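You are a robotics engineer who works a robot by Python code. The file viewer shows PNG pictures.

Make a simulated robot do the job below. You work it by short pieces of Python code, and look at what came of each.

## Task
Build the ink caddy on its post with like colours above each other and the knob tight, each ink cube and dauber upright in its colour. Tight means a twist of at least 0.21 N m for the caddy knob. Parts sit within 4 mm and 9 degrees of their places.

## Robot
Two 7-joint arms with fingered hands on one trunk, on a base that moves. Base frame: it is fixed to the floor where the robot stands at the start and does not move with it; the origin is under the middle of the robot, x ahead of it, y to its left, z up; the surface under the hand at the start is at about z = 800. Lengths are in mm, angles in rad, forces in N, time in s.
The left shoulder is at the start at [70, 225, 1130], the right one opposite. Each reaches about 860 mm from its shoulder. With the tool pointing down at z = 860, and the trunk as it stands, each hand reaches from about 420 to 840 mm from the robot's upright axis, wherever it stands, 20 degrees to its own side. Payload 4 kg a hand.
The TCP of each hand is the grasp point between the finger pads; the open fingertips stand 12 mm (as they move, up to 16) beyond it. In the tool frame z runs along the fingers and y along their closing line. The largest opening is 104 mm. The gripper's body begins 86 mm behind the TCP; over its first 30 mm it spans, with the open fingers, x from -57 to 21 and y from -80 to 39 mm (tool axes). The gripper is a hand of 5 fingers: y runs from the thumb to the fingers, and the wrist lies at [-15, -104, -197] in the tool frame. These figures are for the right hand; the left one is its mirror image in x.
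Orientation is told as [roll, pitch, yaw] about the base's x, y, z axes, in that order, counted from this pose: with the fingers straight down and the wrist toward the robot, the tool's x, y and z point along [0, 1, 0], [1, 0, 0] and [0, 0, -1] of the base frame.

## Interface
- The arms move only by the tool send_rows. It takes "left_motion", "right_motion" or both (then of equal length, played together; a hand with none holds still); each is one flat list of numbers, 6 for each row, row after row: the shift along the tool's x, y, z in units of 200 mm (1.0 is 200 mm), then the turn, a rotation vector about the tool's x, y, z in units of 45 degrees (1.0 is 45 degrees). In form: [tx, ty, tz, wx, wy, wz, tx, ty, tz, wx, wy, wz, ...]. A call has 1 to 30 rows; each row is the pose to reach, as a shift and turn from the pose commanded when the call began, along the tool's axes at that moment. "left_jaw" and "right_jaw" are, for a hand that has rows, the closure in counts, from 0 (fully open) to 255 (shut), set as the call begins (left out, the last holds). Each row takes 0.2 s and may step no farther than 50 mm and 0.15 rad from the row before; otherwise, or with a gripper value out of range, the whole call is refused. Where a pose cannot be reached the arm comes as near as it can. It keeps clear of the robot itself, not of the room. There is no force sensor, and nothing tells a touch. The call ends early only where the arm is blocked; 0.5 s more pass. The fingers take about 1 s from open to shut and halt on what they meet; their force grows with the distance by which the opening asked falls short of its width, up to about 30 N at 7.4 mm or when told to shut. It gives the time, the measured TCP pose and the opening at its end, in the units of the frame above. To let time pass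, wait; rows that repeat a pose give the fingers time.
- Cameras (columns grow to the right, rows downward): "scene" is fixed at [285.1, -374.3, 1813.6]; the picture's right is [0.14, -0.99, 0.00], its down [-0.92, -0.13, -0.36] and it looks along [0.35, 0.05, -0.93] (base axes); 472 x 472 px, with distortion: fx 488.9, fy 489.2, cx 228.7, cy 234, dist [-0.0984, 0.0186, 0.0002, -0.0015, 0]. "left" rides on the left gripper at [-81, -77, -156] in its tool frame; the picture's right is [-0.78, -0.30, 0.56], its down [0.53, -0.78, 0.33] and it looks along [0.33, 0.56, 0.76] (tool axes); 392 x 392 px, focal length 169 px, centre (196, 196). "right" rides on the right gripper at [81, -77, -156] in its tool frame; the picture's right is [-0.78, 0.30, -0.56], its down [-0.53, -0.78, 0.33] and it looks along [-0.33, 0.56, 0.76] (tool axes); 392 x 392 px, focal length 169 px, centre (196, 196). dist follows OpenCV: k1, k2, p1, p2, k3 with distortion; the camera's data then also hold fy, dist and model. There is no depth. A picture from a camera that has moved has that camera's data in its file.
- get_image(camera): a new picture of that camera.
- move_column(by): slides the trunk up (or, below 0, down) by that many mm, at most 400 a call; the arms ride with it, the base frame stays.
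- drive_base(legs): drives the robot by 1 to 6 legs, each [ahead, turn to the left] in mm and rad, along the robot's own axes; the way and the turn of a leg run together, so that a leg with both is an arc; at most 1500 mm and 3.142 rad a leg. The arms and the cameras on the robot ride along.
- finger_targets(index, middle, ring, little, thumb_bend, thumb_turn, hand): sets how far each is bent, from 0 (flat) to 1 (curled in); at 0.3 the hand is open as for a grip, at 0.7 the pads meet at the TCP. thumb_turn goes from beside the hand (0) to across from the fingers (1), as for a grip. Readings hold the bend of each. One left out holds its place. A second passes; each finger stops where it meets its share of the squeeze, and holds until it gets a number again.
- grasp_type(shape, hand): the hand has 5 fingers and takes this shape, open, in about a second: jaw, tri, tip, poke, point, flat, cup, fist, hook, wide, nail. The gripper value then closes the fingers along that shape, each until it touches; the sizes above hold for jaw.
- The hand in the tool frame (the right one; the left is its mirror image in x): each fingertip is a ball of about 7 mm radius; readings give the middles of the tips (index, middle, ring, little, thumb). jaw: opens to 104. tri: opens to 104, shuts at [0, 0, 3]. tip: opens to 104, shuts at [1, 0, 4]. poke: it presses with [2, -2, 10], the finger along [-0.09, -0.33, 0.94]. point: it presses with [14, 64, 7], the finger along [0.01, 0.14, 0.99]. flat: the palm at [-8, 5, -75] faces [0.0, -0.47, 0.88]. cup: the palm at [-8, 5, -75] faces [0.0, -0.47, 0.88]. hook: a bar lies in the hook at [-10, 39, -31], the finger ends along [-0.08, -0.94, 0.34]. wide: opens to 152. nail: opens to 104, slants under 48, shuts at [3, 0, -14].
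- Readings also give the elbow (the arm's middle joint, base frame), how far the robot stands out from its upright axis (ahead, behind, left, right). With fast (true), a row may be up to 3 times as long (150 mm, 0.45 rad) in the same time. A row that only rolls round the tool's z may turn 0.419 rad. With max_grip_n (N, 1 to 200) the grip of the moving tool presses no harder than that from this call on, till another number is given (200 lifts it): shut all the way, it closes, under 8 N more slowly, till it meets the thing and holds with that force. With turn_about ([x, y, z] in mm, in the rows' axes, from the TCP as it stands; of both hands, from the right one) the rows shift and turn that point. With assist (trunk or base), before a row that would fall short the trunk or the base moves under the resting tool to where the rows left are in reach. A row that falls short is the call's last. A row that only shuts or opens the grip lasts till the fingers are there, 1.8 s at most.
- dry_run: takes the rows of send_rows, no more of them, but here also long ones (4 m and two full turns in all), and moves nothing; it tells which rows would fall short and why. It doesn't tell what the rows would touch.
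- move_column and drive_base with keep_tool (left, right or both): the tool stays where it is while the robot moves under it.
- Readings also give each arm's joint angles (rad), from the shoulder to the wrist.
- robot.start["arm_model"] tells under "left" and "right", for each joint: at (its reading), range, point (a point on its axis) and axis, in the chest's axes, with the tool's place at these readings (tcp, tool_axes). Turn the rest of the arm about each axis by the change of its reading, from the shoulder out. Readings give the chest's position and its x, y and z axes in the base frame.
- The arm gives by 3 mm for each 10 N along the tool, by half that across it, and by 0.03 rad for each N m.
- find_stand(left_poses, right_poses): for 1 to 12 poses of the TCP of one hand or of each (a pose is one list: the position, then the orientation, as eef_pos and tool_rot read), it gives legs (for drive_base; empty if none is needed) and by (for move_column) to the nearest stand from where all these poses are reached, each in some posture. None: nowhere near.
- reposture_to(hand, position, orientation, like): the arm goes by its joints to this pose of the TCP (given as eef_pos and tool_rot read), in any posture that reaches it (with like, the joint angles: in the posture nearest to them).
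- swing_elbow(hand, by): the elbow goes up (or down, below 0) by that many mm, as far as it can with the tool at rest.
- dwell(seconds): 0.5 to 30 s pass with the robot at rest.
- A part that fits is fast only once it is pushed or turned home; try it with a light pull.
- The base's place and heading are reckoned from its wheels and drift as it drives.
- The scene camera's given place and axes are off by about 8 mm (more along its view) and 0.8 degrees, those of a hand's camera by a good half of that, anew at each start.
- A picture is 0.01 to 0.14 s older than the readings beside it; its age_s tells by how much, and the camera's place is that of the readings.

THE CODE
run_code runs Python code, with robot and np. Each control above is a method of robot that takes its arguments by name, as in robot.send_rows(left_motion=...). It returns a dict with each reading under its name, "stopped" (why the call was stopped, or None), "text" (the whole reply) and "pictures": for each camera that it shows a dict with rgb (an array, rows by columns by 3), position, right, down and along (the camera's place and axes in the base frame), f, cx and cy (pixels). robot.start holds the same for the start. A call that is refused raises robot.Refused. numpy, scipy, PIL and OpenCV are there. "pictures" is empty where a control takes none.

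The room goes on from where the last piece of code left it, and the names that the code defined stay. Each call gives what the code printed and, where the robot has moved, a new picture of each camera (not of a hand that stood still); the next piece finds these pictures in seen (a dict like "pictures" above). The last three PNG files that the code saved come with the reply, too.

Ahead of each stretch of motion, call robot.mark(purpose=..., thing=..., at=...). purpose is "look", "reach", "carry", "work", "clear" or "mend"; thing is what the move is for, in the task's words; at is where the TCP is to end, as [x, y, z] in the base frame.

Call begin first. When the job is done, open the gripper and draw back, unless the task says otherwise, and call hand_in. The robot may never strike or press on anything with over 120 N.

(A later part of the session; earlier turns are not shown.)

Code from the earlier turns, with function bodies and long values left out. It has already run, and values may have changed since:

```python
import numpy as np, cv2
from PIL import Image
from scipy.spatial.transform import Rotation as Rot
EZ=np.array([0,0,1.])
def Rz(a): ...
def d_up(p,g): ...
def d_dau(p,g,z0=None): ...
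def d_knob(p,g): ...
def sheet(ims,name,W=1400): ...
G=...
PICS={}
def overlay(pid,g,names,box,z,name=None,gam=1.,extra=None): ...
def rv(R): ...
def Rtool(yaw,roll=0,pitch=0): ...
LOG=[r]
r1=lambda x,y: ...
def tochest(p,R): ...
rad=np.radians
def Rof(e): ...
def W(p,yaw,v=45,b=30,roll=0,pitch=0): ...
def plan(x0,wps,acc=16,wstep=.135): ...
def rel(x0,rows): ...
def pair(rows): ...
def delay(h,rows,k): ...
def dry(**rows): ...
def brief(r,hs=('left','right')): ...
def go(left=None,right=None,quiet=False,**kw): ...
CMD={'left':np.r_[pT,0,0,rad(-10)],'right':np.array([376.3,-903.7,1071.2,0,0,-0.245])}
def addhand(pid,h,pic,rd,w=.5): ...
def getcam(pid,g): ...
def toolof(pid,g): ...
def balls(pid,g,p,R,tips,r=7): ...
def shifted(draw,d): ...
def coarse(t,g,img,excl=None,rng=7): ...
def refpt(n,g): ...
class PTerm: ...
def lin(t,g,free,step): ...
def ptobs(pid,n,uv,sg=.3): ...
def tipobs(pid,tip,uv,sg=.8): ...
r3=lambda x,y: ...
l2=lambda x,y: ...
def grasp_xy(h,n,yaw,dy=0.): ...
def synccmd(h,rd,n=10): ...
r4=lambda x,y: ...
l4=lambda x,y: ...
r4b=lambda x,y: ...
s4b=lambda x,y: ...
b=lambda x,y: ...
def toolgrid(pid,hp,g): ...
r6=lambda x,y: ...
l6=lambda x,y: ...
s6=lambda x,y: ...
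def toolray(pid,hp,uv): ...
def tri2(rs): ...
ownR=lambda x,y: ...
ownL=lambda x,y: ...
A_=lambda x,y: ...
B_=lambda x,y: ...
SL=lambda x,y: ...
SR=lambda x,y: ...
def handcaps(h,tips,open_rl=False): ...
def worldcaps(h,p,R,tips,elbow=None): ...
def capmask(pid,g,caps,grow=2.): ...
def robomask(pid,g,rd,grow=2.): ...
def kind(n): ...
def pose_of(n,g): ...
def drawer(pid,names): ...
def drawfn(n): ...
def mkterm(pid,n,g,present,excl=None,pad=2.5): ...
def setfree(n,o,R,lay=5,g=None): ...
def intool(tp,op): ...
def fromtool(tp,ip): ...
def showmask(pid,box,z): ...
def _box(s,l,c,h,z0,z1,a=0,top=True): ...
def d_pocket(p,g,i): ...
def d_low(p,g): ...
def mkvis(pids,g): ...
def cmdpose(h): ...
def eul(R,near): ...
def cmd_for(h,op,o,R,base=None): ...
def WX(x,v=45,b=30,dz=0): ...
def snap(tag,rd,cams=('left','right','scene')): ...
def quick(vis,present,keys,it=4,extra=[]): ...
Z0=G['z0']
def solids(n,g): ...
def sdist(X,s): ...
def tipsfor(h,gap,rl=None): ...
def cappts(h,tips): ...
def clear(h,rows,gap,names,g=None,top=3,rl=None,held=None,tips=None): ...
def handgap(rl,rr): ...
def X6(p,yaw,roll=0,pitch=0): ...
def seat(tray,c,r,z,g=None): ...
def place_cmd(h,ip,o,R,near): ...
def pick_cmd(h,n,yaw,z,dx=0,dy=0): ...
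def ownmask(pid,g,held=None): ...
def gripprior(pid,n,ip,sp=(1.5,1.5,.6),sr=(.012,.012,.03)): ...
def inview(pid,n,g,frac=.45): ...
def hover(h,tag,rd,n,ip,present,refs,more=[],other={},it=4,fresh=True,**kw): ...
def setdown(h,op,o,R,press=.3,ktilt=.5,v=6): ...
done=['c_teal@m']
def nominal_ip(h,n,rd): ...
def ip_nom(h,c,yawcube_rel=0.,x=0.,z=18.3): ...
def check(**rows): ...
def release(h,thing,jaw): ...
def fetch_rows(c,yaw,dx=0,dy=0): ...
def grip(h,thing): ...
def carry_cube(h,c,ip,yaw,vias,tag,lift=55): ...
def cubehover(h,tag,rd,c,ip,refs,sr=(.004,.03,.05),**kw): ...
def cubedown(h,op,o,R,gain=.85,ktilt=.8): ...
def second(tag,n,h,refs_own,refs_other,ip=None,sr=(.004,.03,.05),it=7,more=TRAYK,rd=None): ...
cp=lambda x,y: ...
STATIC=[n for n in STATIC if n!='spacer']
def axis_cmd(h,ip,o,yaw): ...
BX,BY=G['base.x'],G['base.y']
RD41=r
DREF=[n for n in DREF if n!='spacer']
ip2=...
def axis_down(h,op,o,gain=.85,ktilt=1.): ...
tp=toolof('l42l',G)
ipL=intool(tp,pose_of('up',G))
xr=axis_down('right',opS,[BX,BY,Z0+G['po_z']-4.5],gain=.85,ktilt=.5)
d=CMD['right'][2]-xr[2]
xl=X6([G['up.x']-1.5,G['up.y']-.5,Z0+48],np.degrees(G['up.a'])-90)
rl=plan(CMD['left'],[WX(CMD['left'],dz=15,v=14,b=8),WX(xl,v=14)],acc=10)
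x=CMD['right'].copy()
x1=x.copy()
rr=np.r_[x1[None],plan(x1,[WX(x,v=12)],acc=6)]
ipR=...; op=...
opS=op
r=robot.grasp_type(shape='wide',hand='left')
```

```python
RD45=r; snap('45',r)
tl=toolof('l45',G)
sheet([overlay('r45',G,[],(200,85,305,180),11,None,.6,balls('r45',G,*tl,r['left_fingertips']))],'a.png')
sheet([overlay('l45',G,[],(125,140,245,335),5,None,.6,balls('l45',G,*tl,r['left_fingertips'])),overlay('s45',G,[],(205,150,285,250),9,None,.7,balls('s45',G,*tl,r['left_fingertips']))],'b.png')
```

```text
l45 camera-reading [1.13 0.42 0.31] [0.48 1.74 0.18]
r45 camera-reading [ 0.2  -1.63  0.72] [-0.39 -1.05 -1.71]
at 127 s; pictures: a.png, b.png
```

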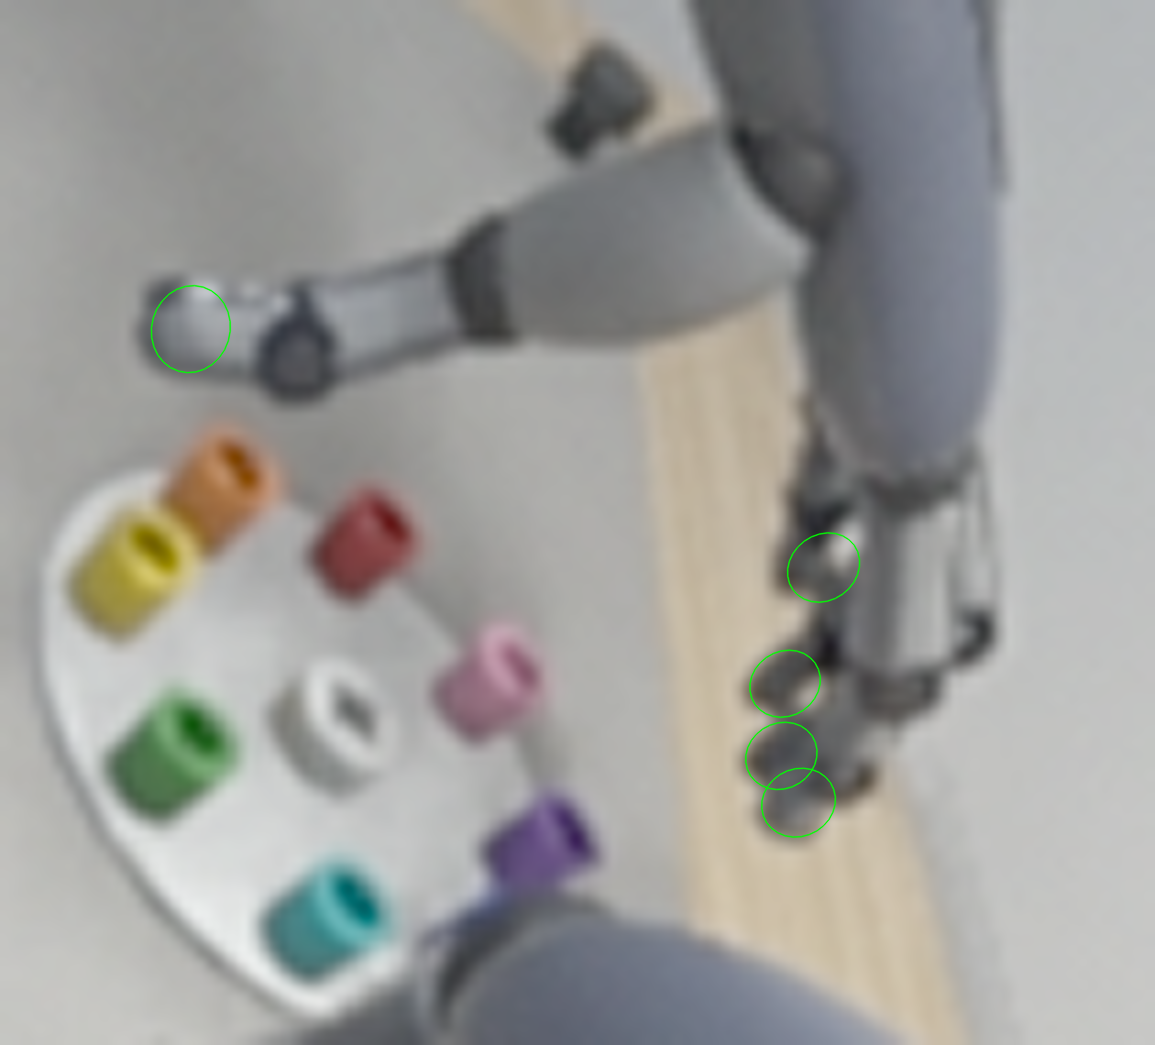

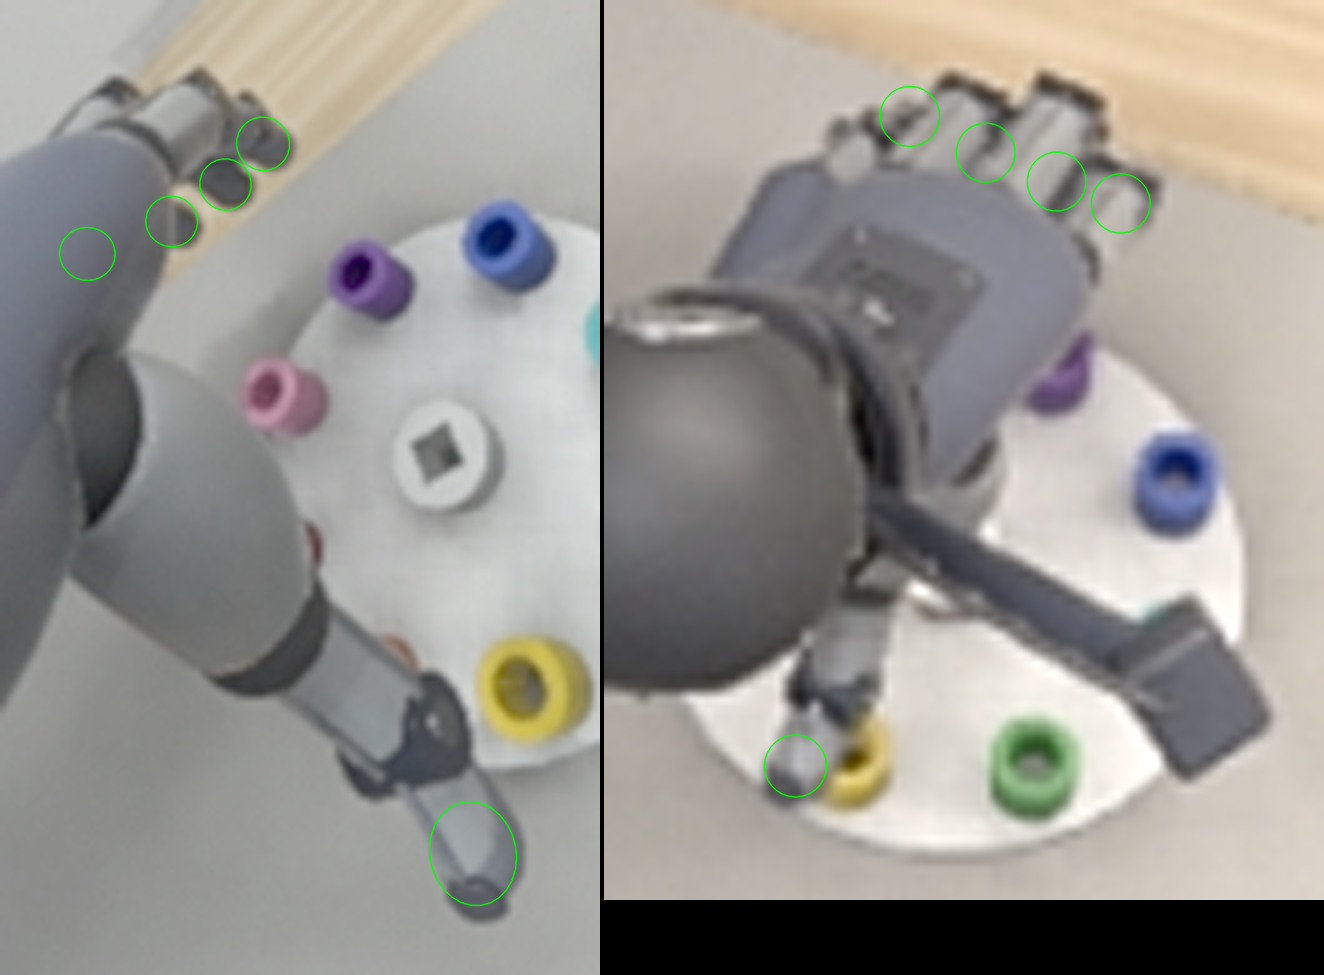

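```python
r=robot.finger_targets(index=0.21,middle=0.22,ring=0.05,little=0.05,thumb_bend=0.5,hand='left'); LOG.append(r); print(r['left_bend'],r['left_fingertips'],r['left_finger_gap'])
setfree('spacer@m',np.array([BX,BY,G['low@m.z']+20.4]),np.eye(3),lay=3); done.append('spacer@m')
release('right','spacer',158)
x=CMD['right']; rr=plan(x,[WX(x,dz=58,v=25,b=22),W((490,-660,Z0+140),52,b=50,roll=0),W((452,-715,Z0+125),40)])
ya=np.degrees(G['up.a'])-90
xl=X6(np.array([G['up.x'],G['up.y'],Z0+42])-Rtool(rad(ya))@[2.3,47.5,0]-[1.5,.5,0],ya)
rl=plan(CMD['left'],[WX(xl,v=20)])
print(clear('right',rr,39,STATIC+done,top=4),handgap(rl,rr)); check(left=rl,right=rr)
robot.mark(purpose='clear',thing='spacer (left hand moves over the upper tray)',at=list(map(float,rr[-1][:3])))
r=go(left=rl,right=rr); RD46=r; print(r['left_fingertips'])
snap('46',r); tl=toolof('l46',G)
sheet([overlay('r46',G,['spacer@m','post'],(150,50,270,180),6,None,.7),overlay('l46',G,[],(125,140,265,290),5,None,.6,balls('l46',G,*tl,r['left_fingertips']))],'a.png',1500)
```

```text
[0.22, 0.22, 0.12, 0.05, 0.33, 1.0] [[-8.3, 71.9, -5.8], [11.0, 72.6, -0.9], [31.2, 83.9, -12.9], [51.8, 73.5, -32.8], [15.4, -51.6, 0.7]] 110.0
opened 40.0
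spacer@m/t3:7.2 post/m3:11.2 c_purple@m/t3:34.5 low@m/t3:35.4 (101, 1, 'cam', 'palm')
t 131.9 stopped: None chest z 1131.4
  left [655.3, -331.3, 849.4] err [-0.77 -0.02 -0.04] rot err mrad [ 2. -2. -0.] gap 111.2 bend [0.2, 0.22, 0.06, 0.05, 0.33, 1.0] 
     tips [[-5.6, 71.8, -3.5], [11.6, 73.7, 1.1], [15.1, -52.0, 1.3]] q [1.339, 0.827, -1.592, 2.112, 0.707, -1.302, 1.344]
  right [450.8, -715.3, 930.7] err [-1.2  -0.3  -1.74] rot err mrad [ 0. -2.  4.] gap 39.7 bend [0.55, 0.55, 0.95, 0.96, 0.55, 1.0] 
     tips [[9.7, 27.1, 4.5], [-9.1, 25.4, 3.8], [-0.3, -28.1, 2.6]] q [0.726, 1.527, -0.717, 2.222, 1.742, -0.976, -0.323]
[[-5.6, 71.8, -3.5], [11.6, 73.7, 1.1], [31.8, 92.5, -18.0], [51.8, 73.5, -32.8], [15.1, -52.0, 1.3]]
l46 camera-reading [ 0.34  1.91 -0.46] [-0.74  1.35  1.06]
r46 camera-reading [ 1.01  0.28 -0.93] [ 0.25 -1.03 -3.97]
at 132 s; pictures: scene, right, left, a.png
```

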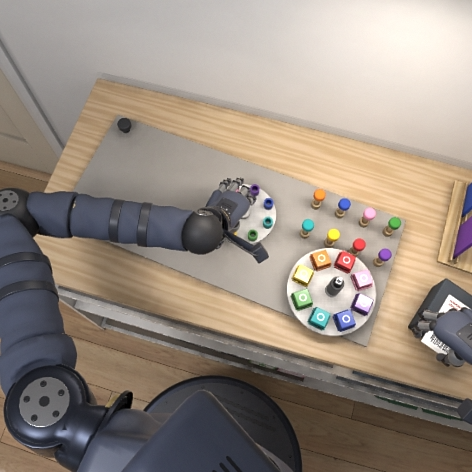

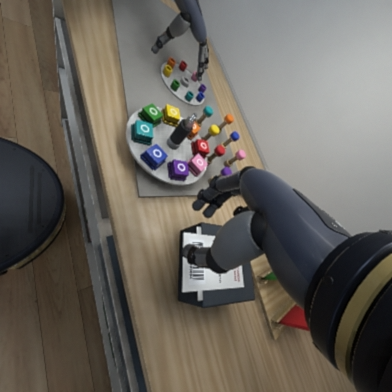

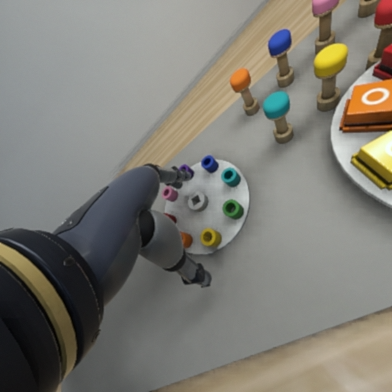

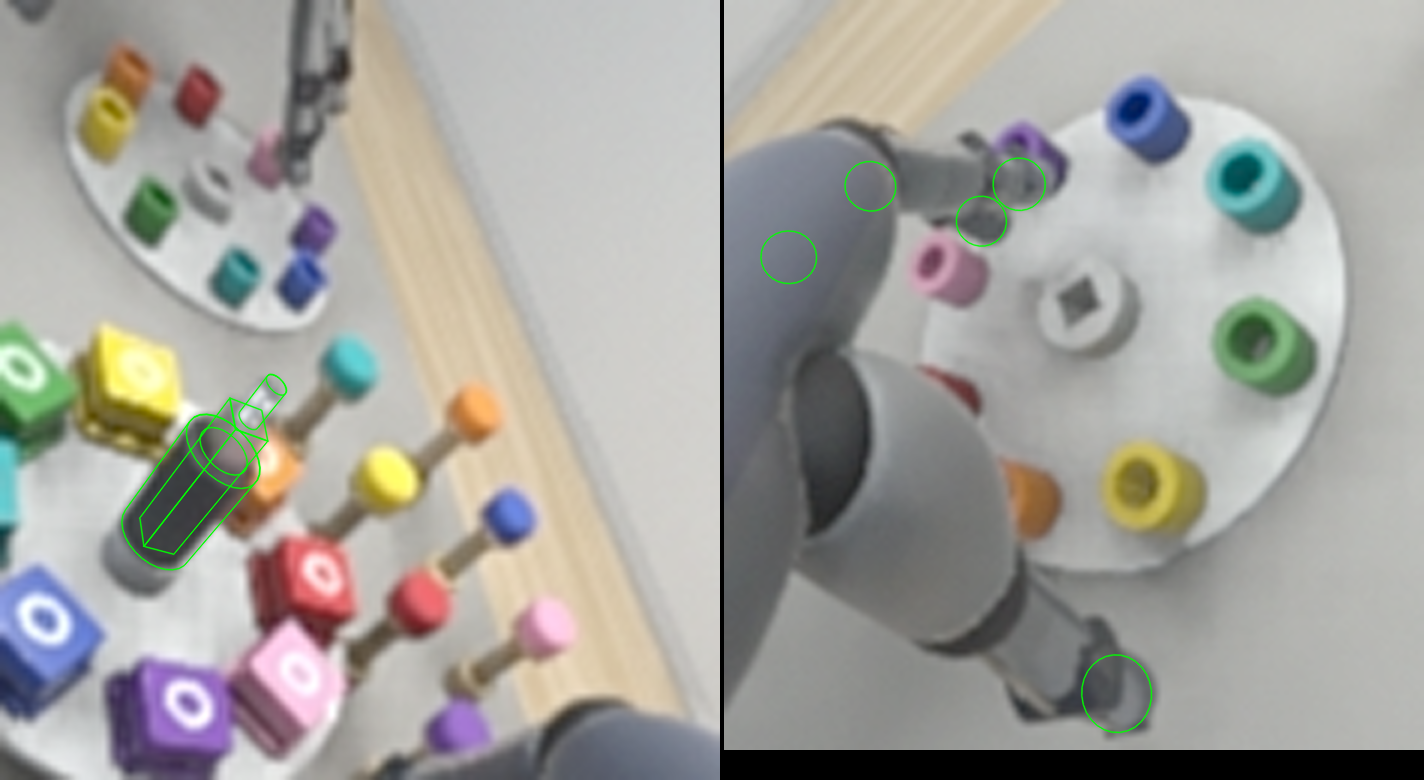

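```python
import inspect
rd=LOG[-1]
print([k for k in rd.keys()])
print(rd['left_fingertips'],rd['left_bend'],rd['left_eef_pos'],rd['left_tool_rot'])
print(RD46['left_fingertips'],RD46['left_bend'])
pics={c:robot.get_image(camera=c) for c in ('left','right','scene')}
print(pics['left']['text'][:1500])
ims=[cv2.resize(np.asarray(pics[c]['pictures'][c]['rgb']).astype(np.uint8),None,fx=z,fy=z,interpolation=cv2.INTER_CUBIC) for c,z in (('left',2),('right',2),('scene',2))]
sheet(ims[:2],'a.png',1700); Image.fromarray(ims[2]).save('b.png')
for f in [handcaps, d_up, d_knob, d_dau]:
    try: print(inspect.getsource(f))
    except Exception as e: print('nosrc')
```

```text
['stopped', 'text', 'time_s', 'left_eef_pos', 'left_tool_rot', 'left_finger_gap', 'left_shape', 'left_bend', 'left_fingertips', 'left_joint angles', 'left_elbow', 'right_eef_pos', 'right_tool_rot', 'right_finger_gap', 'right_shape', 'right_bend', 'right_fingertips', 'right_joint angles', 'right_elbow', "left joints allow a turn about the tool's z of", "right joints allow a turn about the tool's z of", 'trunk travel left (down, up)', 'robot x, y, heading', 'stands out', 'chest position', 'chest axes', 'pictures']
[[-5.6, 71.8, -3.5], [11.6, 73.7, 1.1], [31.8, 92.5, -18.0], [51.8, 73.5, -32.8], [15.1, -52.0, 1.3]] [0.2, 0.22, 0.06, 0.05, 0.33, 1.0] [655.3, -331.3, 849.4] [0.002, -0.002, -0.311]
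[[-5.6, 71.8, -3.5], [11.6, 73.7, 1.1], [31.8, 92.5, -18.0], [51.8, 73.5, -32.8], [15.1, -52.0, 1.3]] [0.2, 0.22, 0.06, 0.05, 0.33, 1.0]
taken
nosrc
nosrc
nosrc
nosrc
at 132 s; pictures: a.png, b.png
```

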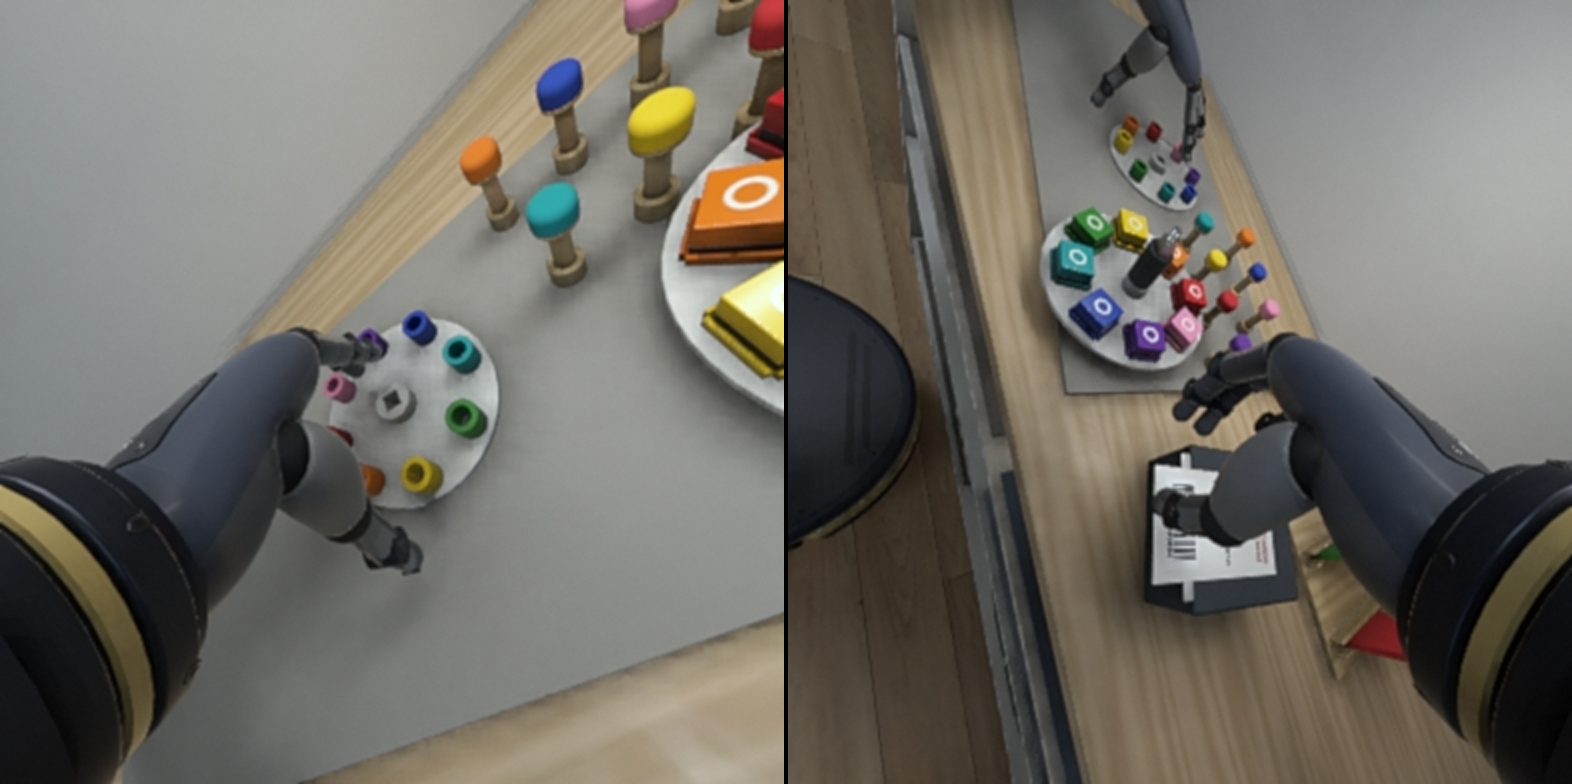

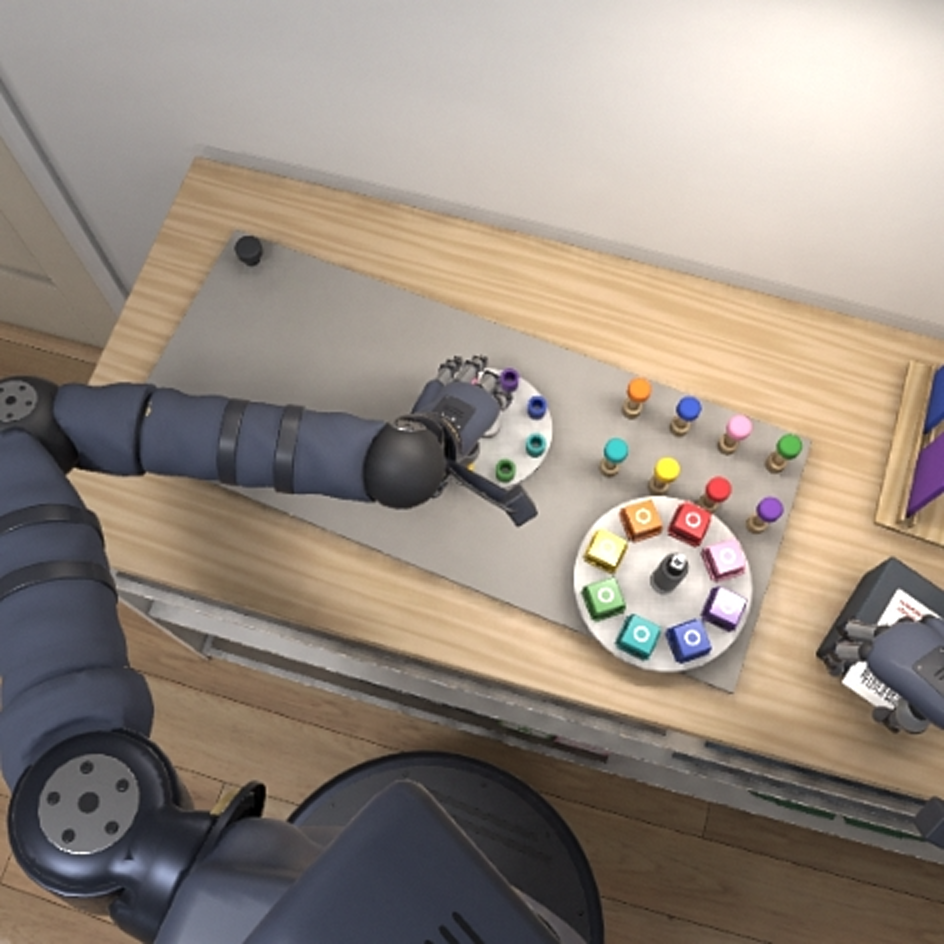

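```python
seenk=set()
for i,r in enumerate(LOG):
    for h in ('left','right'):
        if h+'_bend' not in r: continue
        key=(h,r[h+'_shape'] if isinstance(r[h+'_shape'],str) else str(r[h+'_shape']),tuple(np.round(np.array(r[h+'_bend'])*25).astype(int)))
        if key in seenk: continue
        seenk.add(key)
        T=np.array(r[h+'_fingertips']); 
        if h=='left': T=T*[-1,1,1]
        print(i,h[0],key[1][:8],r[h+'_bend'],'gap',r[h+'_finger_gap'],'I',T[0],'M',T[1],'R',T[2],'T',T[4])
```

```text
0 l jaw [0.3, 0.3, 0.3, 0.3, 0.3, 0.97] gap 103.8 I [ 6.3 58.3  2.7] M [-10.9  59.1   4.1] R [-28.7  60.    0. ] T [ -0.5 -58.5   1.8]
0 r jaw [0.3, 0.3, 0.3, 0.3, 0.3, 0.97] gap 103.8 I [ 6.7 56.7  3.4] M [-10.3  59.1   4.4] R [-27.8  59.9  -0.4] T [  0.3 -59.3   2.3]
2 l tri [0.31, 0.3, 0.92, 0.93, 0.3, 0.97] gap 102.2 I [ 7.5 58.2  3.5] M [-9.1 58.8  4.4] R [-25.5  -7.  -50.1] T [ -0.5 -58.5   1.8]
3 l tri [0.31, 0.3, 0.95, 0.96, 0.3, 0.97] gap 102.2 I [ 7.5 58.2  3.5] M [-9.1 58.8  4.4] R [-25.3  -7.6 -53.8] T [  0.4 -59.9   2.1]
3 r tri [0.31, 0.3, 0.92, 0.92, 0.3, 0.97] gap 102.1 I [ 7.8 57.5  2.8] M [-9.5 59.   4.7] R [-25.6  -8.3 -50.5] T [  0.3 -59.3   2.3]
4 r tri [0.5, 0.5, 0.95, 0.96, 0.51, 1.0] gap 51.9 I [ 8.4 32.7  4.6] M [-9.7 33.2  3.9] R [-25.1  -7.7 -55. ] T [ -0.2 -34.4   2.8]
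5 l tri [0.54, 0.53, 0.95, 0.96, 0.52, 1.0] gap 45.1 I [ 8.6 28.8  3.7] M [-9.6 29.4  2.8] R [-25.1  -7.1 -54.9] T [ -0.5 -29.6   2.1]
6 l tri [0.52, 0.52, 0.95, 0.96, 0.52, 1.0] gap 47.3 I [ 8.7 30.2  3.8] M [-9.1 30.9  3.2] R [-25.1  -7.1 -54.9] T [ -0.  -30.9   3.3]
7 l tri [0.64, 0.63, 0.98, 0.99, 0.61, 1.0] gap 18.9 I [ 8.8 15.6  3.6] M [-8.6 15.9  3.4] R [-24.6  -7.6 -60.1] T [  0.3 -19.8   2.8]
7 r tri [0.61, 0.61, 0.99, 1.0, 0.59, 1.0] gap 25.6 I [ 8.9 18.8  4.1] M [-7.6 18.1  4.3] R [-24.5  -7.  -61.3] T [  1.7 -20.9   2.4]
8 l tri [0.64, 0.63, 1.0, 1.0, 0.61, 1.0] gap 17.9 I [ 8.9 14.4  3.5] M [-7.8 17.1  4.1] R [-24.8  -3.8 -66.4] T [  0.3 -19.8   2.8]
8 r tri [0.61, 0.62, 1.0, 1.0, 0.59, 1.0] gap 25.1 I [ 8.9 18.8  4.1] M [-7.6 18.1  4.3] R [-25.1  -4.7 -65.5] T [  1.7 -20.9   2.4]
10 l tri [0.64, 0.63, 1.0, 1.0, 0.62, 1.0] gap 17.8 I [ 8.9 14.4  3.5] M [-8.6 15.9  4.5] R [-24.8  -3.8 -66.4] T [  0.3 -19.8   2.8]
14 l tri [0.62, 0.61, 0.95, 0.96, 0.57, 1.0] gap 26.9 I [ 9.  18.2  4.2] M [-8.8 18.5  3.9] R [-25.5  -6.9 -56.8] T [ -0.2 -24.7   3.1]
15 l tri [0.62, 0.62, 1.0, 1.0, 0.58, 1.0] gap 23.4 I [ 8.8 17.3  5.1] M [-8.8 18.5  3.9] R [-24.   -5.4 -66.1] T [ -0.2 -22.2   3.2]
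15 r tri [0.55, 0.55, 0.96, 0.97, 0.56, 1.0] gap 39.2 I [ 8.7 26.3  4. ] M [-8.3 26.5  4.3] R [-25.2  -7.5 -57.2] T [  0.  -27.1   2.3]
18 r tri [0.6, 0.6, 0.95, 0.96, 0.58, 1.0] gap 26.6 I [ 8.7 18.3  4.2] M [-9.3 20.3  3.7] R [-25.5  -6.8 -56.3] T [  0.2 -24.7   2.7]
24 l tri [0.54, 0.54, 0.96, 0.98, 0.54, 1.0] gap 42.4 I [ 9.  27.5  4. ] M [-9.2 27.9  4.2] R [-24.4  -6.3 -57.1] T [ -0.  -28.8   3. ]
26 l tri [0.6, 0.61, 0.96, 0.98, 0.6, 1.0] gap 25.5 I [ 8.7 20.6  4.5] M [-8.7 19.3  4.5] R [-25.2  -6.6 -55.9] T [ -0.3 -20.4   3.2]
27 l tri [0.61, 0.61, 1.0, 1.0, 0.6, 1.0] gap 24.4 I [ 9.7 19.1  4.1] M [-9.4 19.1  3.4] R [-25.   -5.1 -64.7] T [  1.1 -20.9   3.2]
31 l tri [0.58, 0.57, 1.0, 1.0, 0.56, 1.0] gap 34.9 I [ 9.3 24.   4.2] M [-8.4 24.1  3.6] R [-25.2  -4.5 -65.8] T [  0.1 -25.3   3. ]
44 r fingers [0.56, 0.56, 0.85, 0.87, 0.55, 1.0] gap 37.2 I [ 8.3 25.2  4. ] M [-9.2 25.   4.1] R [-26.3  -4.2 -38.4] T [  0.3 -25.5   2.7]
45 r fingers [0.56, 0.56, 0.37, 0.52, 0.55, 1.0] gap 37.3 I [ 8.3 25.2  4. ] M [-8.9 25.8  4.2] R [-28.4  51.   -1.5] T [  0.3 -25.5   2.7]
46 r fingers [0.56, 0.56, 0.26, 0.44, 0.55, 1.0] gap 37.3 I [ 8.3 25.2  4. ] M [-8.9 25.8  4.2] R [-27.3  65.6  -1.5] T [ -0.6 -26.2   3.5]
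47 r fingers [0.54, 0.56, 0.25, 0.34, 0.66, 1.0] gap 26.5 I [ 7.6 24.5  5.8] M [-12.9  22.8   6.7] R [-28.   66.9  -1.6] T [  1.1 -15.9   4.3]
48 l tri [0.71, 0.71, 0.98, 0.99, 0.7, 1.0] gap 0.0 I [7.9 2.5 4.2] M [-9.3  1.9  3.8] R [-25.3  -6.7 -59.8] T [ 0.1 -3.3  2.1]
49 l tri [0.53, 0.53, 0.95, 0.96, 0.54, 1.0] gap 42.8 I [ 7.5 28.8  3.7] M [-8.3 28.7  4.2] R [-24.1  -6.1 -54.9] T [ -0.  -29.6   3. ]
49 r fingers [0.54, 0.56, 0.25, 0.34, 0.67, 1.0] gap 26.6 I [ 7.6 24.5  5.8] M [-13.7  24.    6.3] R [-28.   66.9  -1.6] T [ -0.4 -14.9   4.7]
50 r fingers [0.49, 0.5, 0.25, 0.26, 0.5, 1.0] gap 46.1 I [ 6.4 34.   3.7] M [-11.8  32.1   4.1] R [-28.   66.9  -1.6] T [ -3.5 -26.1   2.4]
54 r tri [0.62, 0.63, 0.97, 0.98, 0.62, 1.0] gap 21.7 I [ 8.7 17.8  4. ] M [-9.3 16.5  4.3] R [-25.3  -7.4 -58.7] T [  0.4 -17.    2.4]
55 r tri [0.62, 0.63, 1.0, 1.0, 0.62, 1.0] gap 21.6 I [ 8.7 17.8  4. ] M [-9.3 16.5  4.3] R [-24.7  -3.7 -65.3] T [  0.4 -17.    2.4]
60 l wide [0.15, 0.18, 0.16, 0.11, 0.01, 1.0] gap 150.2 I [  5.7  80.8 -13.8] M [-11.1  81.  -10.5] R [-28.9  78.7 -14.3] T [ -0.7 -81.2 -13.7]
61 l fingers [0.22, 0.22, 0.12, 0.05, 0.33, 1.0] gap 110.0 I [ 8.3 71.9 -5.8] M [-11.   72.6  -0.9] R [-31.2  83.9 -12.9] T [-15.4 -51.6   0.7]
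62 l fingers [0.21, 0.22, 0.06, 0.05, 0.33, 1.0] gap 110.0 I [ 7.5 70.1 -2.5] M [-11.6  73.7   1.1] R [-31.8  92.5 -18. ] T [-15.1 -52.    1.3]
at 132 s; pictures: none, as the robot has not moved
```

```python
def zoom(img,box,z,gam=.6):
    x0,y0,x1,y1=box; a=np.asarray(img)[y0:y1,x0:x1].astype(float)/255
    return cv2.resize((a**gam*255).astype(np.uint8),None,fx=z,fy=z,interpolation=cv2.INTER_CUBIC)
ims=[zoom(PICS['r46']['img'],(140,10,230,110),7),zoom(PICS['l46']['img'],(140,150,250,300),5)]
sheet(ims,'a.png',1500)
for n in ('r45','r46','l45','l46'):
    q=PICS[n]; print(n,q['rd']['left_bend'],q['rd']['left_eef_pos'],q['rd']['left_finger_gap'])
C=handcaps('left',np.array(RD46['left_fingertips']))
for a,b,r,n in C: print(n,np.round(a,1),np.round(b,1),r)
# earlier pictures with the tri shape wide open
print([(k,PICS[k]['rd']['left_finger_gap'],PICS[k]['rd']['right_finger_gap']) for k in PICS if 'rd' in PICS[k]])
```

```text
r45 [0.15, 0.18, 0.16, 0.11, 0.01, 1.0] [702.7, -342.1, 856.3] 150.2
r46 [0.2, 0.22, 0.06, 0.05, 0.33, 1.0] [655.3, -331.3, 849.4] 111.2
l45 [0.15, 0.18, 0.16, 0.11, 0.01, 1.0] [702.7, -342.1, 856.3] 150.2
l46 [0.2, 0.22, 0.06, 0.05, 0.33, 1.0] [655.3, -331.3, 849.4] 111.2
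i1 [ -8.  27. -77.] [ -7.6  61.6 -39. ] 9
i2 [ -7.6  61.6 -39. ] [ -7.6  73.8 -20.2] 8
i3 [ -7.6  73.8 -20.2] [-5.6 71.8 -3.5] 6.5
m1 [  8.  35. -79.] [ 12.6  71.6 -39.3] 9
m2 [ 12.6  71.6 -39.3] [ 12.6  75.4 -15.8] 8
m3 [ 12.6  75.4 -15.8] [11.6 73.7  1.1] 6.5
r1 [ 26.  30. -80.] [ 29.1  70.1 -50.1] 9
r2 [ 29.1  70.1 -50.1] [ 30.8  85.2 -31.2] 8
r3 [ 30.8  85.2 -31.2] [ 31.8  92.5 -18. ] 6.5
l1 [ 44.  20. -84.] [ 48.1  55.4 -59.9] 9
l2 [ 48.1  55.4 -59.9] [ 50.4  67.9 -44. ] 8
l3 [ 50.4  67.9 -44. ] [ 51.8  73.5 -32.8] 6.5
t3 [ -1. -57. -14.] [ 15.1 -52.    1.3] 8
t2 [ -3.  -50.5 -47.2] [ -1. -57. -14.] 9.5
t1 [ -3.5 -40.3 -67.6] [ -3.2 -46.4 -55.4] 16
t0 [ -4. -30. -88.] [ -3.5 -40.3 -67.6] 17
palm [ -7.  22. -84.] [  -2.  -45. -122.] 15
palm [ 14.  28. -86.] [  15.  -45. -122.] 15
palm [ 42.  16. -90.] [  34.  -45. -122.] 15
wrist [  15.  -66. -146.] [  15. -104. -197.] 42
cam [ -83.  -84. -166.] [ -84.  -86. -170.] 22
bar [ -83.  -86. -170.] [  15.  -86. -170.] 9
[('r0', 103.4, 103.8), ('l0', 103.4, 103.8), ('r1', 103.8, 103.8), ('l1', 103.8, 103.8), ('l2', 102.2, 103.8), ('r3', 102.2, 51.9), ('l4', 45.1, 51.9), ('r4', 45.1, 51.9), ('l6', 17.9, 25.1), ('r6', 17.9, 25.1), ('l7', 17.9, 25.1), ('r7', 17.9, 25.1), ('l8', 17.8, 25.1), ('r8', 17.8, 25.1), ('l9', 17.5, 23.8), ('r9', 17.5, 23.8), ('l10', 44.9, 23.7), ('r10', 44.9, 23.7), ('r11', 26.9, 23.8), ('r12', 23.4, 39.2), ('r13', 23.4, 37.2), ('r16', 23.4, 23.3), ('r17', 22.7, 23.2), ('l18', 22.2, 38.4), ('l19', 22.2, 38.4), ('l20', 42.4, 38.4), ('r20s', 42.4, 38.4), ('l21', 24.4, 38.4), ('l22', 24.4, 38.4), ('r22s', 24.4, 38.4), ('l23', 23.8, 38.4), ('l24', 23.8, 38.4), ('l25', 35.1, 38.4), ('r25s', 35.1, 38.4), ('l26', 23.5, 38.4), ('l27', 23.2, 38.4), ('l28', 36.9, 38.4), ('l29', 25.1, 38.4), ('r29s', 25.1, 38.4),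 ('l30', 25.1, 38.4), ('l31', 24.8, 38.4), ('l32', 36.1, 37.3), ('r32r', 36.1, 37.3), ('r33', 21.7, 37.3), ('r34', 21.7, 26.5), ('r35', 0.0, 26.5), ('l35l', 0.0, 26.5), ('r36', 42.8, 26.6), ('l36l', 42.8, 26.6), ('l38', 23.3, 37.4), ('r38r', 23.3, 37.4), ('l39', 23.0, 37.4), ('r39r', 23.0, 37.4), ('l40', 23.4, 21.7), ('r41', 37.1, 19.7), ('l41l', 37.1, 19.7), ('r42', 38.2, 19.7), ('l42l', 38.2, 19.7), ('r43', 38.2, 19.6), ('r44', 38.2, 19.6), ('l45', 150.2, 20.1), ('r45', 150.2, 20.1), ('l46', 111.2, 39.7), ('r46', 111.2, 39.7)]
at 132 s; pictures: a.png
```

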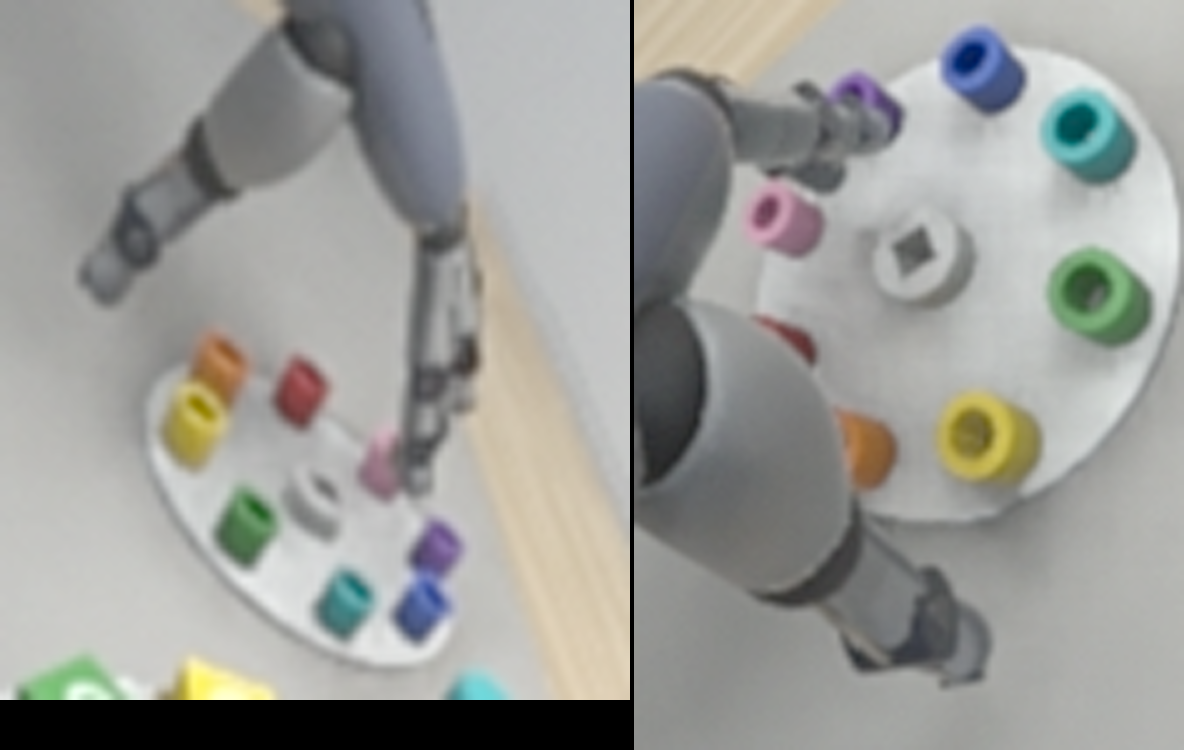

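```python
oU,RU=pose_of('up',G); print(oU,np.degrees(G['up.a']))
yawU=np.degrees(G['up.a'])-90; dU=np.array([np.cos(rad(yawU)),np.sin(rad(yawU)),0])
pG=oU-dU*28.1+EZ*18.5+[0.6,0,0]
rows=plan(CMD['left'],[W(pG+EZ*17,yawU,20,8),W(pG,yawU,7)],acc=10)
print(len(rows),clear('left',rows,92,['up'],top=3)); print(dry(left=rows))
robot.mark(purpose='reach',thing='upper tray',at=[float(v) for v in pG])
r=robot.grasp_type(shape='tri',hand='left'); LOG.append(r); print(r['left_fingertips'],r['left_bend'])
r=go(left=rows,left_jaw=26)
snap('47',r)
sheet([zoom(PICS['r47']['img'],(140,10,230,110),7),zoom(PICS['l47']['img'],(140,150,250,300),5)],'a.png',1500)
```

```text
[ 703.5  -343.1   807.44] 72.20842653227751
5 up/i3:3.7 printer/cam:327.1 rack/cam:387.1
every row is in reach
left fingertips at the last pose, as now bent (base frame): [[744.0, -363.0, 829.0], [750.0, -346.0, 825.0], [775.0, -332.0, 844.0], [764.0, -308.0, 859.0], [633.0, -304.0, 825.0]]
[[-8.3, 58.9, 3.6], [9.4, 60.9, 3.7], [24.8, -6.7, -51.3], [36.9, -7.3, -55.6], [0.1, -59.1, 2.6]] [0.3, 0.29, 0.92, 0.92, 0.34, 0.98]
t 134.3 stopped: None chest z 1131.3
  left [677.5, -334.6, 827.9] err [ 0.16 -0.09  1.96] rot err mrad [ 2.  0. -0.] gap 93.4 bend [0.34, 0.34, 0.95, 0.96, 0.35, 0.97] 
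     tips [[-9.1, 51.2, 5.0], [9.1, 54.3, 4.8], [-0.6, -56.3, 2.7]] q [1.3, 0.799, -1.597, 2.011, 0.679, -1.236, 1.309]
l47 camera-reading [ 1.31 -0.13 -1.63] [-2.6   0.5   0.54]
r47 camera-reading [ 0.92  0.23 -0.86] [-0.84 -1.22 -3.96]
at 134 s; pictures: scene, left, a.png
```

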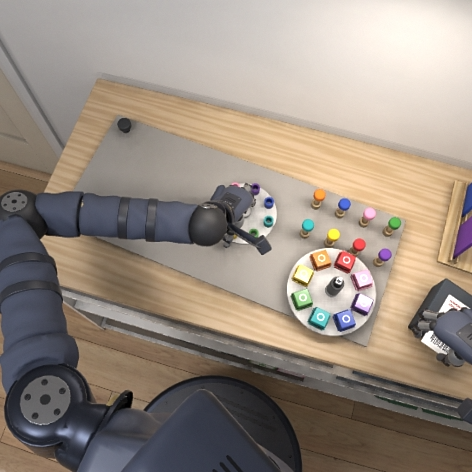

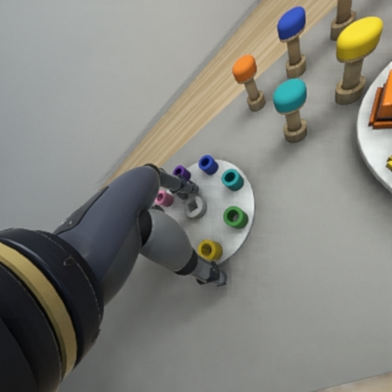

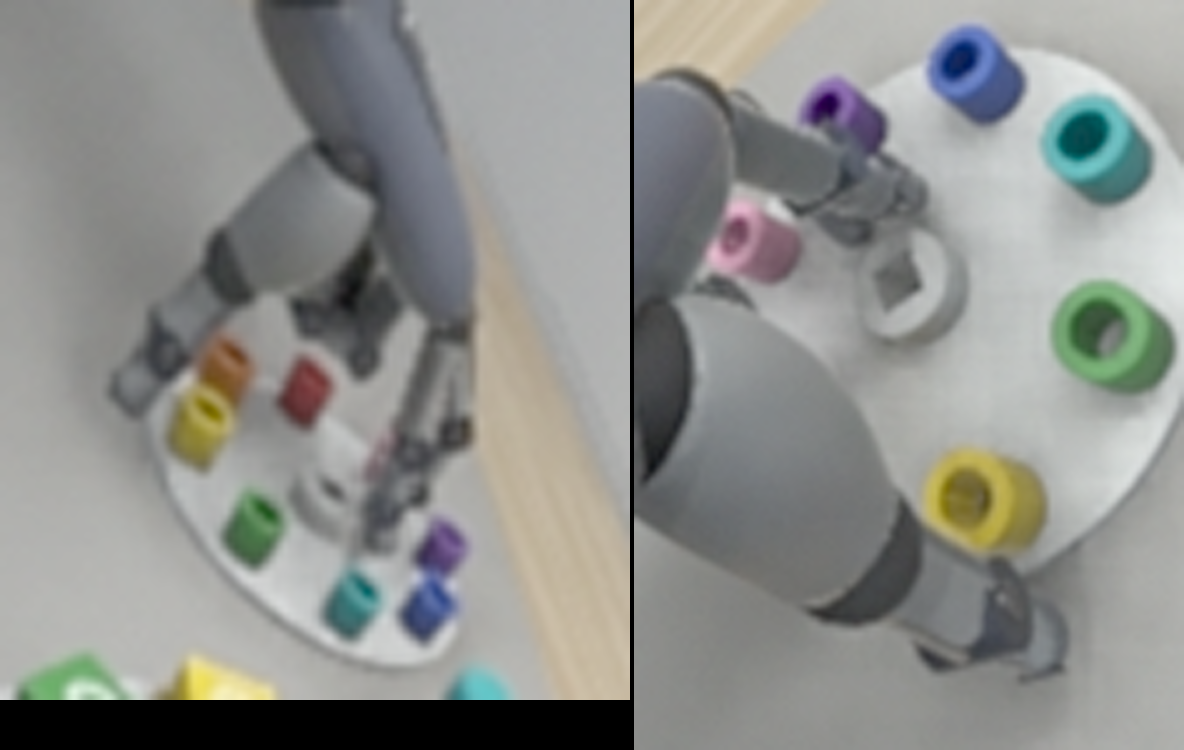

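```python
r47=r
print(STATIC,DREF,done)
hover('left','47',r47,None,None,STATIC+done,DREF,other={'r':['up','d_teal','d_orange','d_yellow','d_blue','d_red','c_yellow@m','c_green@m','c_teal@m','c_blue@m']},fresh=False)
tp=toolof('l47',G); T=np.array(r47['left_fingertips']); Wt=tp[0]+T@tp[1].T
print('tool',tp[0]-[0,0,Z0]); print((Wt-oU)@Rz(rad(yawU)))
ims=[]
for pid,box,z in (('r47',(150,45,215,105),11),('l47',(160,165,235,295),6)):
    im=overlay(pid,G,['up'],box,z,None,.6); cam=getcam(pid,G)
    for w in Wt[[0,1,4]]:
        uv=(cam(w)[0]-box[:2])*z; d=np.linalg.norm(w-cam.p); cv2.circle(im,tuple(int(v) for v in uv),int(7*169/((w-cam.p)@cam.R)[2]*z),(255,0,0),1)
        f=w.copy(); f[2]=Z0+4.3; u2=(cam(f)[0]-box[:2])*z; cv2.drawMarker(im,tuple(int(v) for v in u2),(255,255,0),cv2.MARKER_CROSS,8)
    ims.append(im)
sheet(ims,'a.png',1500)
```

```text
['base', 'post', 'low@m', 'up', 'knob', 'd_red', 'd_orange', 'd_yellow', 'd_green', 'd_teal', 'd_blue', 'd_purple', 'd_pink'] ['d_green', 'd_purple', 'd_pink', 'd_red', 'd_yellow', 'd_blue', 'd_teal', 'd_orange', 'up'] ['c_teal@m', 'c_blue@m', 'c_yellow@m', 'c_orange@m', 'c_red@m', 'c_purple@m', 'c_pink@m', 'c_green@m', 'spacer@m']
l47:d_yellow:13 l47:d_blue:12 l47:d_teal:8 l47:d_orange:11 l47:up:18 r47:up:13 r47:d_teal:13 r47:d_orange:8 r47:d_yellow:9 r47:d_blue:9 r47:d_red:12 r47:c_yellow@m:10 r47:c_green@m:8 r47:c_teal@m:11 r47:c_blue@m:8
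left tool-cmd [-0.1  -0.38  0.65] pic err [-0.93 -0.31 -0.55] [-1.78  2.44  0.43]
tool [ 677.24 -334.89   19.15]
[[ 23.68  -9.3   14.08]
 [ 26.78   8.9   14.24]
 [-34.42  25.09  75.01]
 [-35.32  36.9   81.4 ]
 [-83.81  -0.82  16.54]]
at 134 s; pictures: a.png
```

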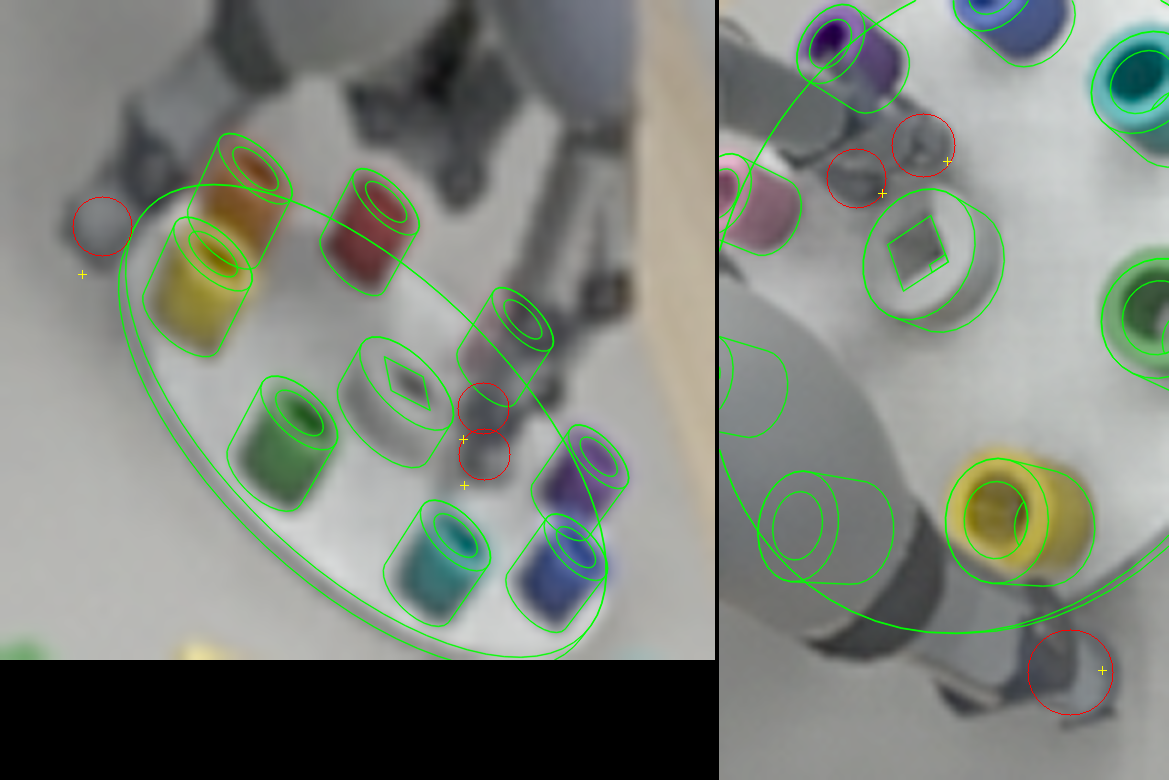

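```python
for i in range(55,len(LOG)):
    r=LOG[i]; print(i,r['time_s'],np.array(r['left_eef_pos'])-[0,0,Z0],r['left_tool_rot'],r['left_finger_gap'],[r['left_fingertips'][k] for k in (0,1,4)])
for t in ('6','7','8','9'):
    ip=intool(toolof('l'+t,G),pose_of('low@'+t,G)); print(t,PICS['l'+t]['rd']['time_s'],ip[0],np.degrees(rv(ip[1]@np.diag([1,-1,-1])@Rz(0).T))[:2] )
hover('left','47',r47,None,None,STATIC+done,DREF,more=['up.x','up.y','up.a'],other={'r':['up','d_teal','d_orange','d_yellow','d_blue','d_red','c_yellow@m','c_green@m','c_teal@m','c_blue@m']},fresh=False)
tp=toolof('l47',G); Wt=tp[0]+T@tp[1].T; oU,RU=pose_of('up',G)
print('tool',tp[0]-[0,0,Z0]); print((Wt-oU)@Rz(G['up.a']-np.pi/2))
sheet([overlay('l47',G,['up'],(160,150,265,295),6,None,.6),overlay('r47',G,['up'],(150,45,215,112),11,None,.6)],'a.png',1500)
```

```text
55 117.9 [ 524.6  -486.4    42.46] [0.005, 0.007, -1.082] 37.1 [[-8.3, 26.1, 4.9], [9.1, 26.3, 4.7], [0.1, -26.9, 2.9]]
56 121.1 [ 703.6  -341.4    18.46] [-0.001, 0.0, -0.18] 37.1 [[-8.3, 26.1, 4.9], [9.1, 26.3, 4.7], [0.1, -26.9, 2.9]]
57 122.3 [ 702.7  -343.8    18.06] [-0.004, -0.004, -0.178] 38.2 [[-8.1, 25.7, 3.8], [9.1, 26.3, 4.7], [1.3, -26.8, 2.8]]
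58 123.9 [ 702.7  -341.9    49.16] [0.0, -0.002, -0.311] 38.2 [[-9.0, 25.9, 4.2], [9.1, 26.3, 4.7], [-0.7, -27.7, 2.4]]
59 126.0 [ 702.7  -342.     48.96] [0.002, -0.002, -0.311] 38.2 [[-9.0, 25.9, 4.2], [9.1, 26.3, 4.7], [-0.7, -27.7, 2.4]]
60 126.9 [ 702.7  -342.1    48.86] [0.0, -0.002, -0.311] 150.2 [[-5.7, 80.8, -13.8], [11.1, 81.0, -10.5], [0.7, -81.2, -13.7]]
61 128.2 [ 702.8  -342.1    48.86] [0.002, -0.002, -0.311] 110.0 [[-8.3, 71.9, -5.8], [11.0, 72.6, -0.9], [15.4, -51.6, 0.7]]
62 129.7 [ 702.8  -342.1    48.96] [0.002, -0.002, -0.311] 110.0 [[-7.5, 70.1, -2.5], [11.6, 73.7, 1.1], [15.1, -52.0, 1.3]]
63 131.9 [ 655.3  -331.3    41.96] [0.002, -0.002, -0.311] 111.2 [[-5.6, 71.8, -3.5], [11.6, 73.7, 1.1], [15.1, -52.0, 1.3]]
64 132.8 [ 655.3  -331.4    41.96] [0.002, -0.002, -0.311] 97.0 [[-8.3, 58.9, 3.6], [9.4, 60.9, 3.7], [0.1, -59.1, 2.6]]
65 134.3 [ 677.5  -334.6    20.46] [0.002, 0.0, -0.311] 93.4 [[-9.1, 51.2, 5.0], [9.1, 54.3, 4.8], [-0.6, -56.3, 2.7]]
6 27.9 [ 1.25 -0.14 19.52] [0.54 0.74]
7 29.3 [ 1.31 -0.15 19.51] [0.53 0.65]
8 30.6 [ 0.99 -0.01 19.58] [0.65 0.09]
9 32.6 [ 1.3  -0.43 19.81] [0.75 0.52]
l47:d_yellow:10 l47:d_blue:11 l47:d_teal:8 l47:d_orange:10 l47:up:14 r47:up:12 r47:d_teal:12 r47:d_orange:9 r47:d_yellow:10 r47:d_blue:9 r47:d_red:12 r47:c_yellow@m:10 r47:c_green@m:8 r47:c_teal@m:11 r47:c_blue@m:8
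left tool-cmd [ 0.94 -0.98  0.5 ] pic err [ 0.11 -0.91 -0.7 ] [ 1.4  -0.91 -2.37]
up.x 705.51±0.09, up.y -344.15±0.07, up.a 72.71±0.04
tool [ 678.29 -335.49   19.  ]
[[ 22.54  -9.49  14.01]
 [ 25.84   8.67  14.25]
 [-35.31  25.32  74.95]
 [-36.08  37.12  81.38]
 [-84.86   0.21  16.26]]
at 134 s; pictures: a.png
```

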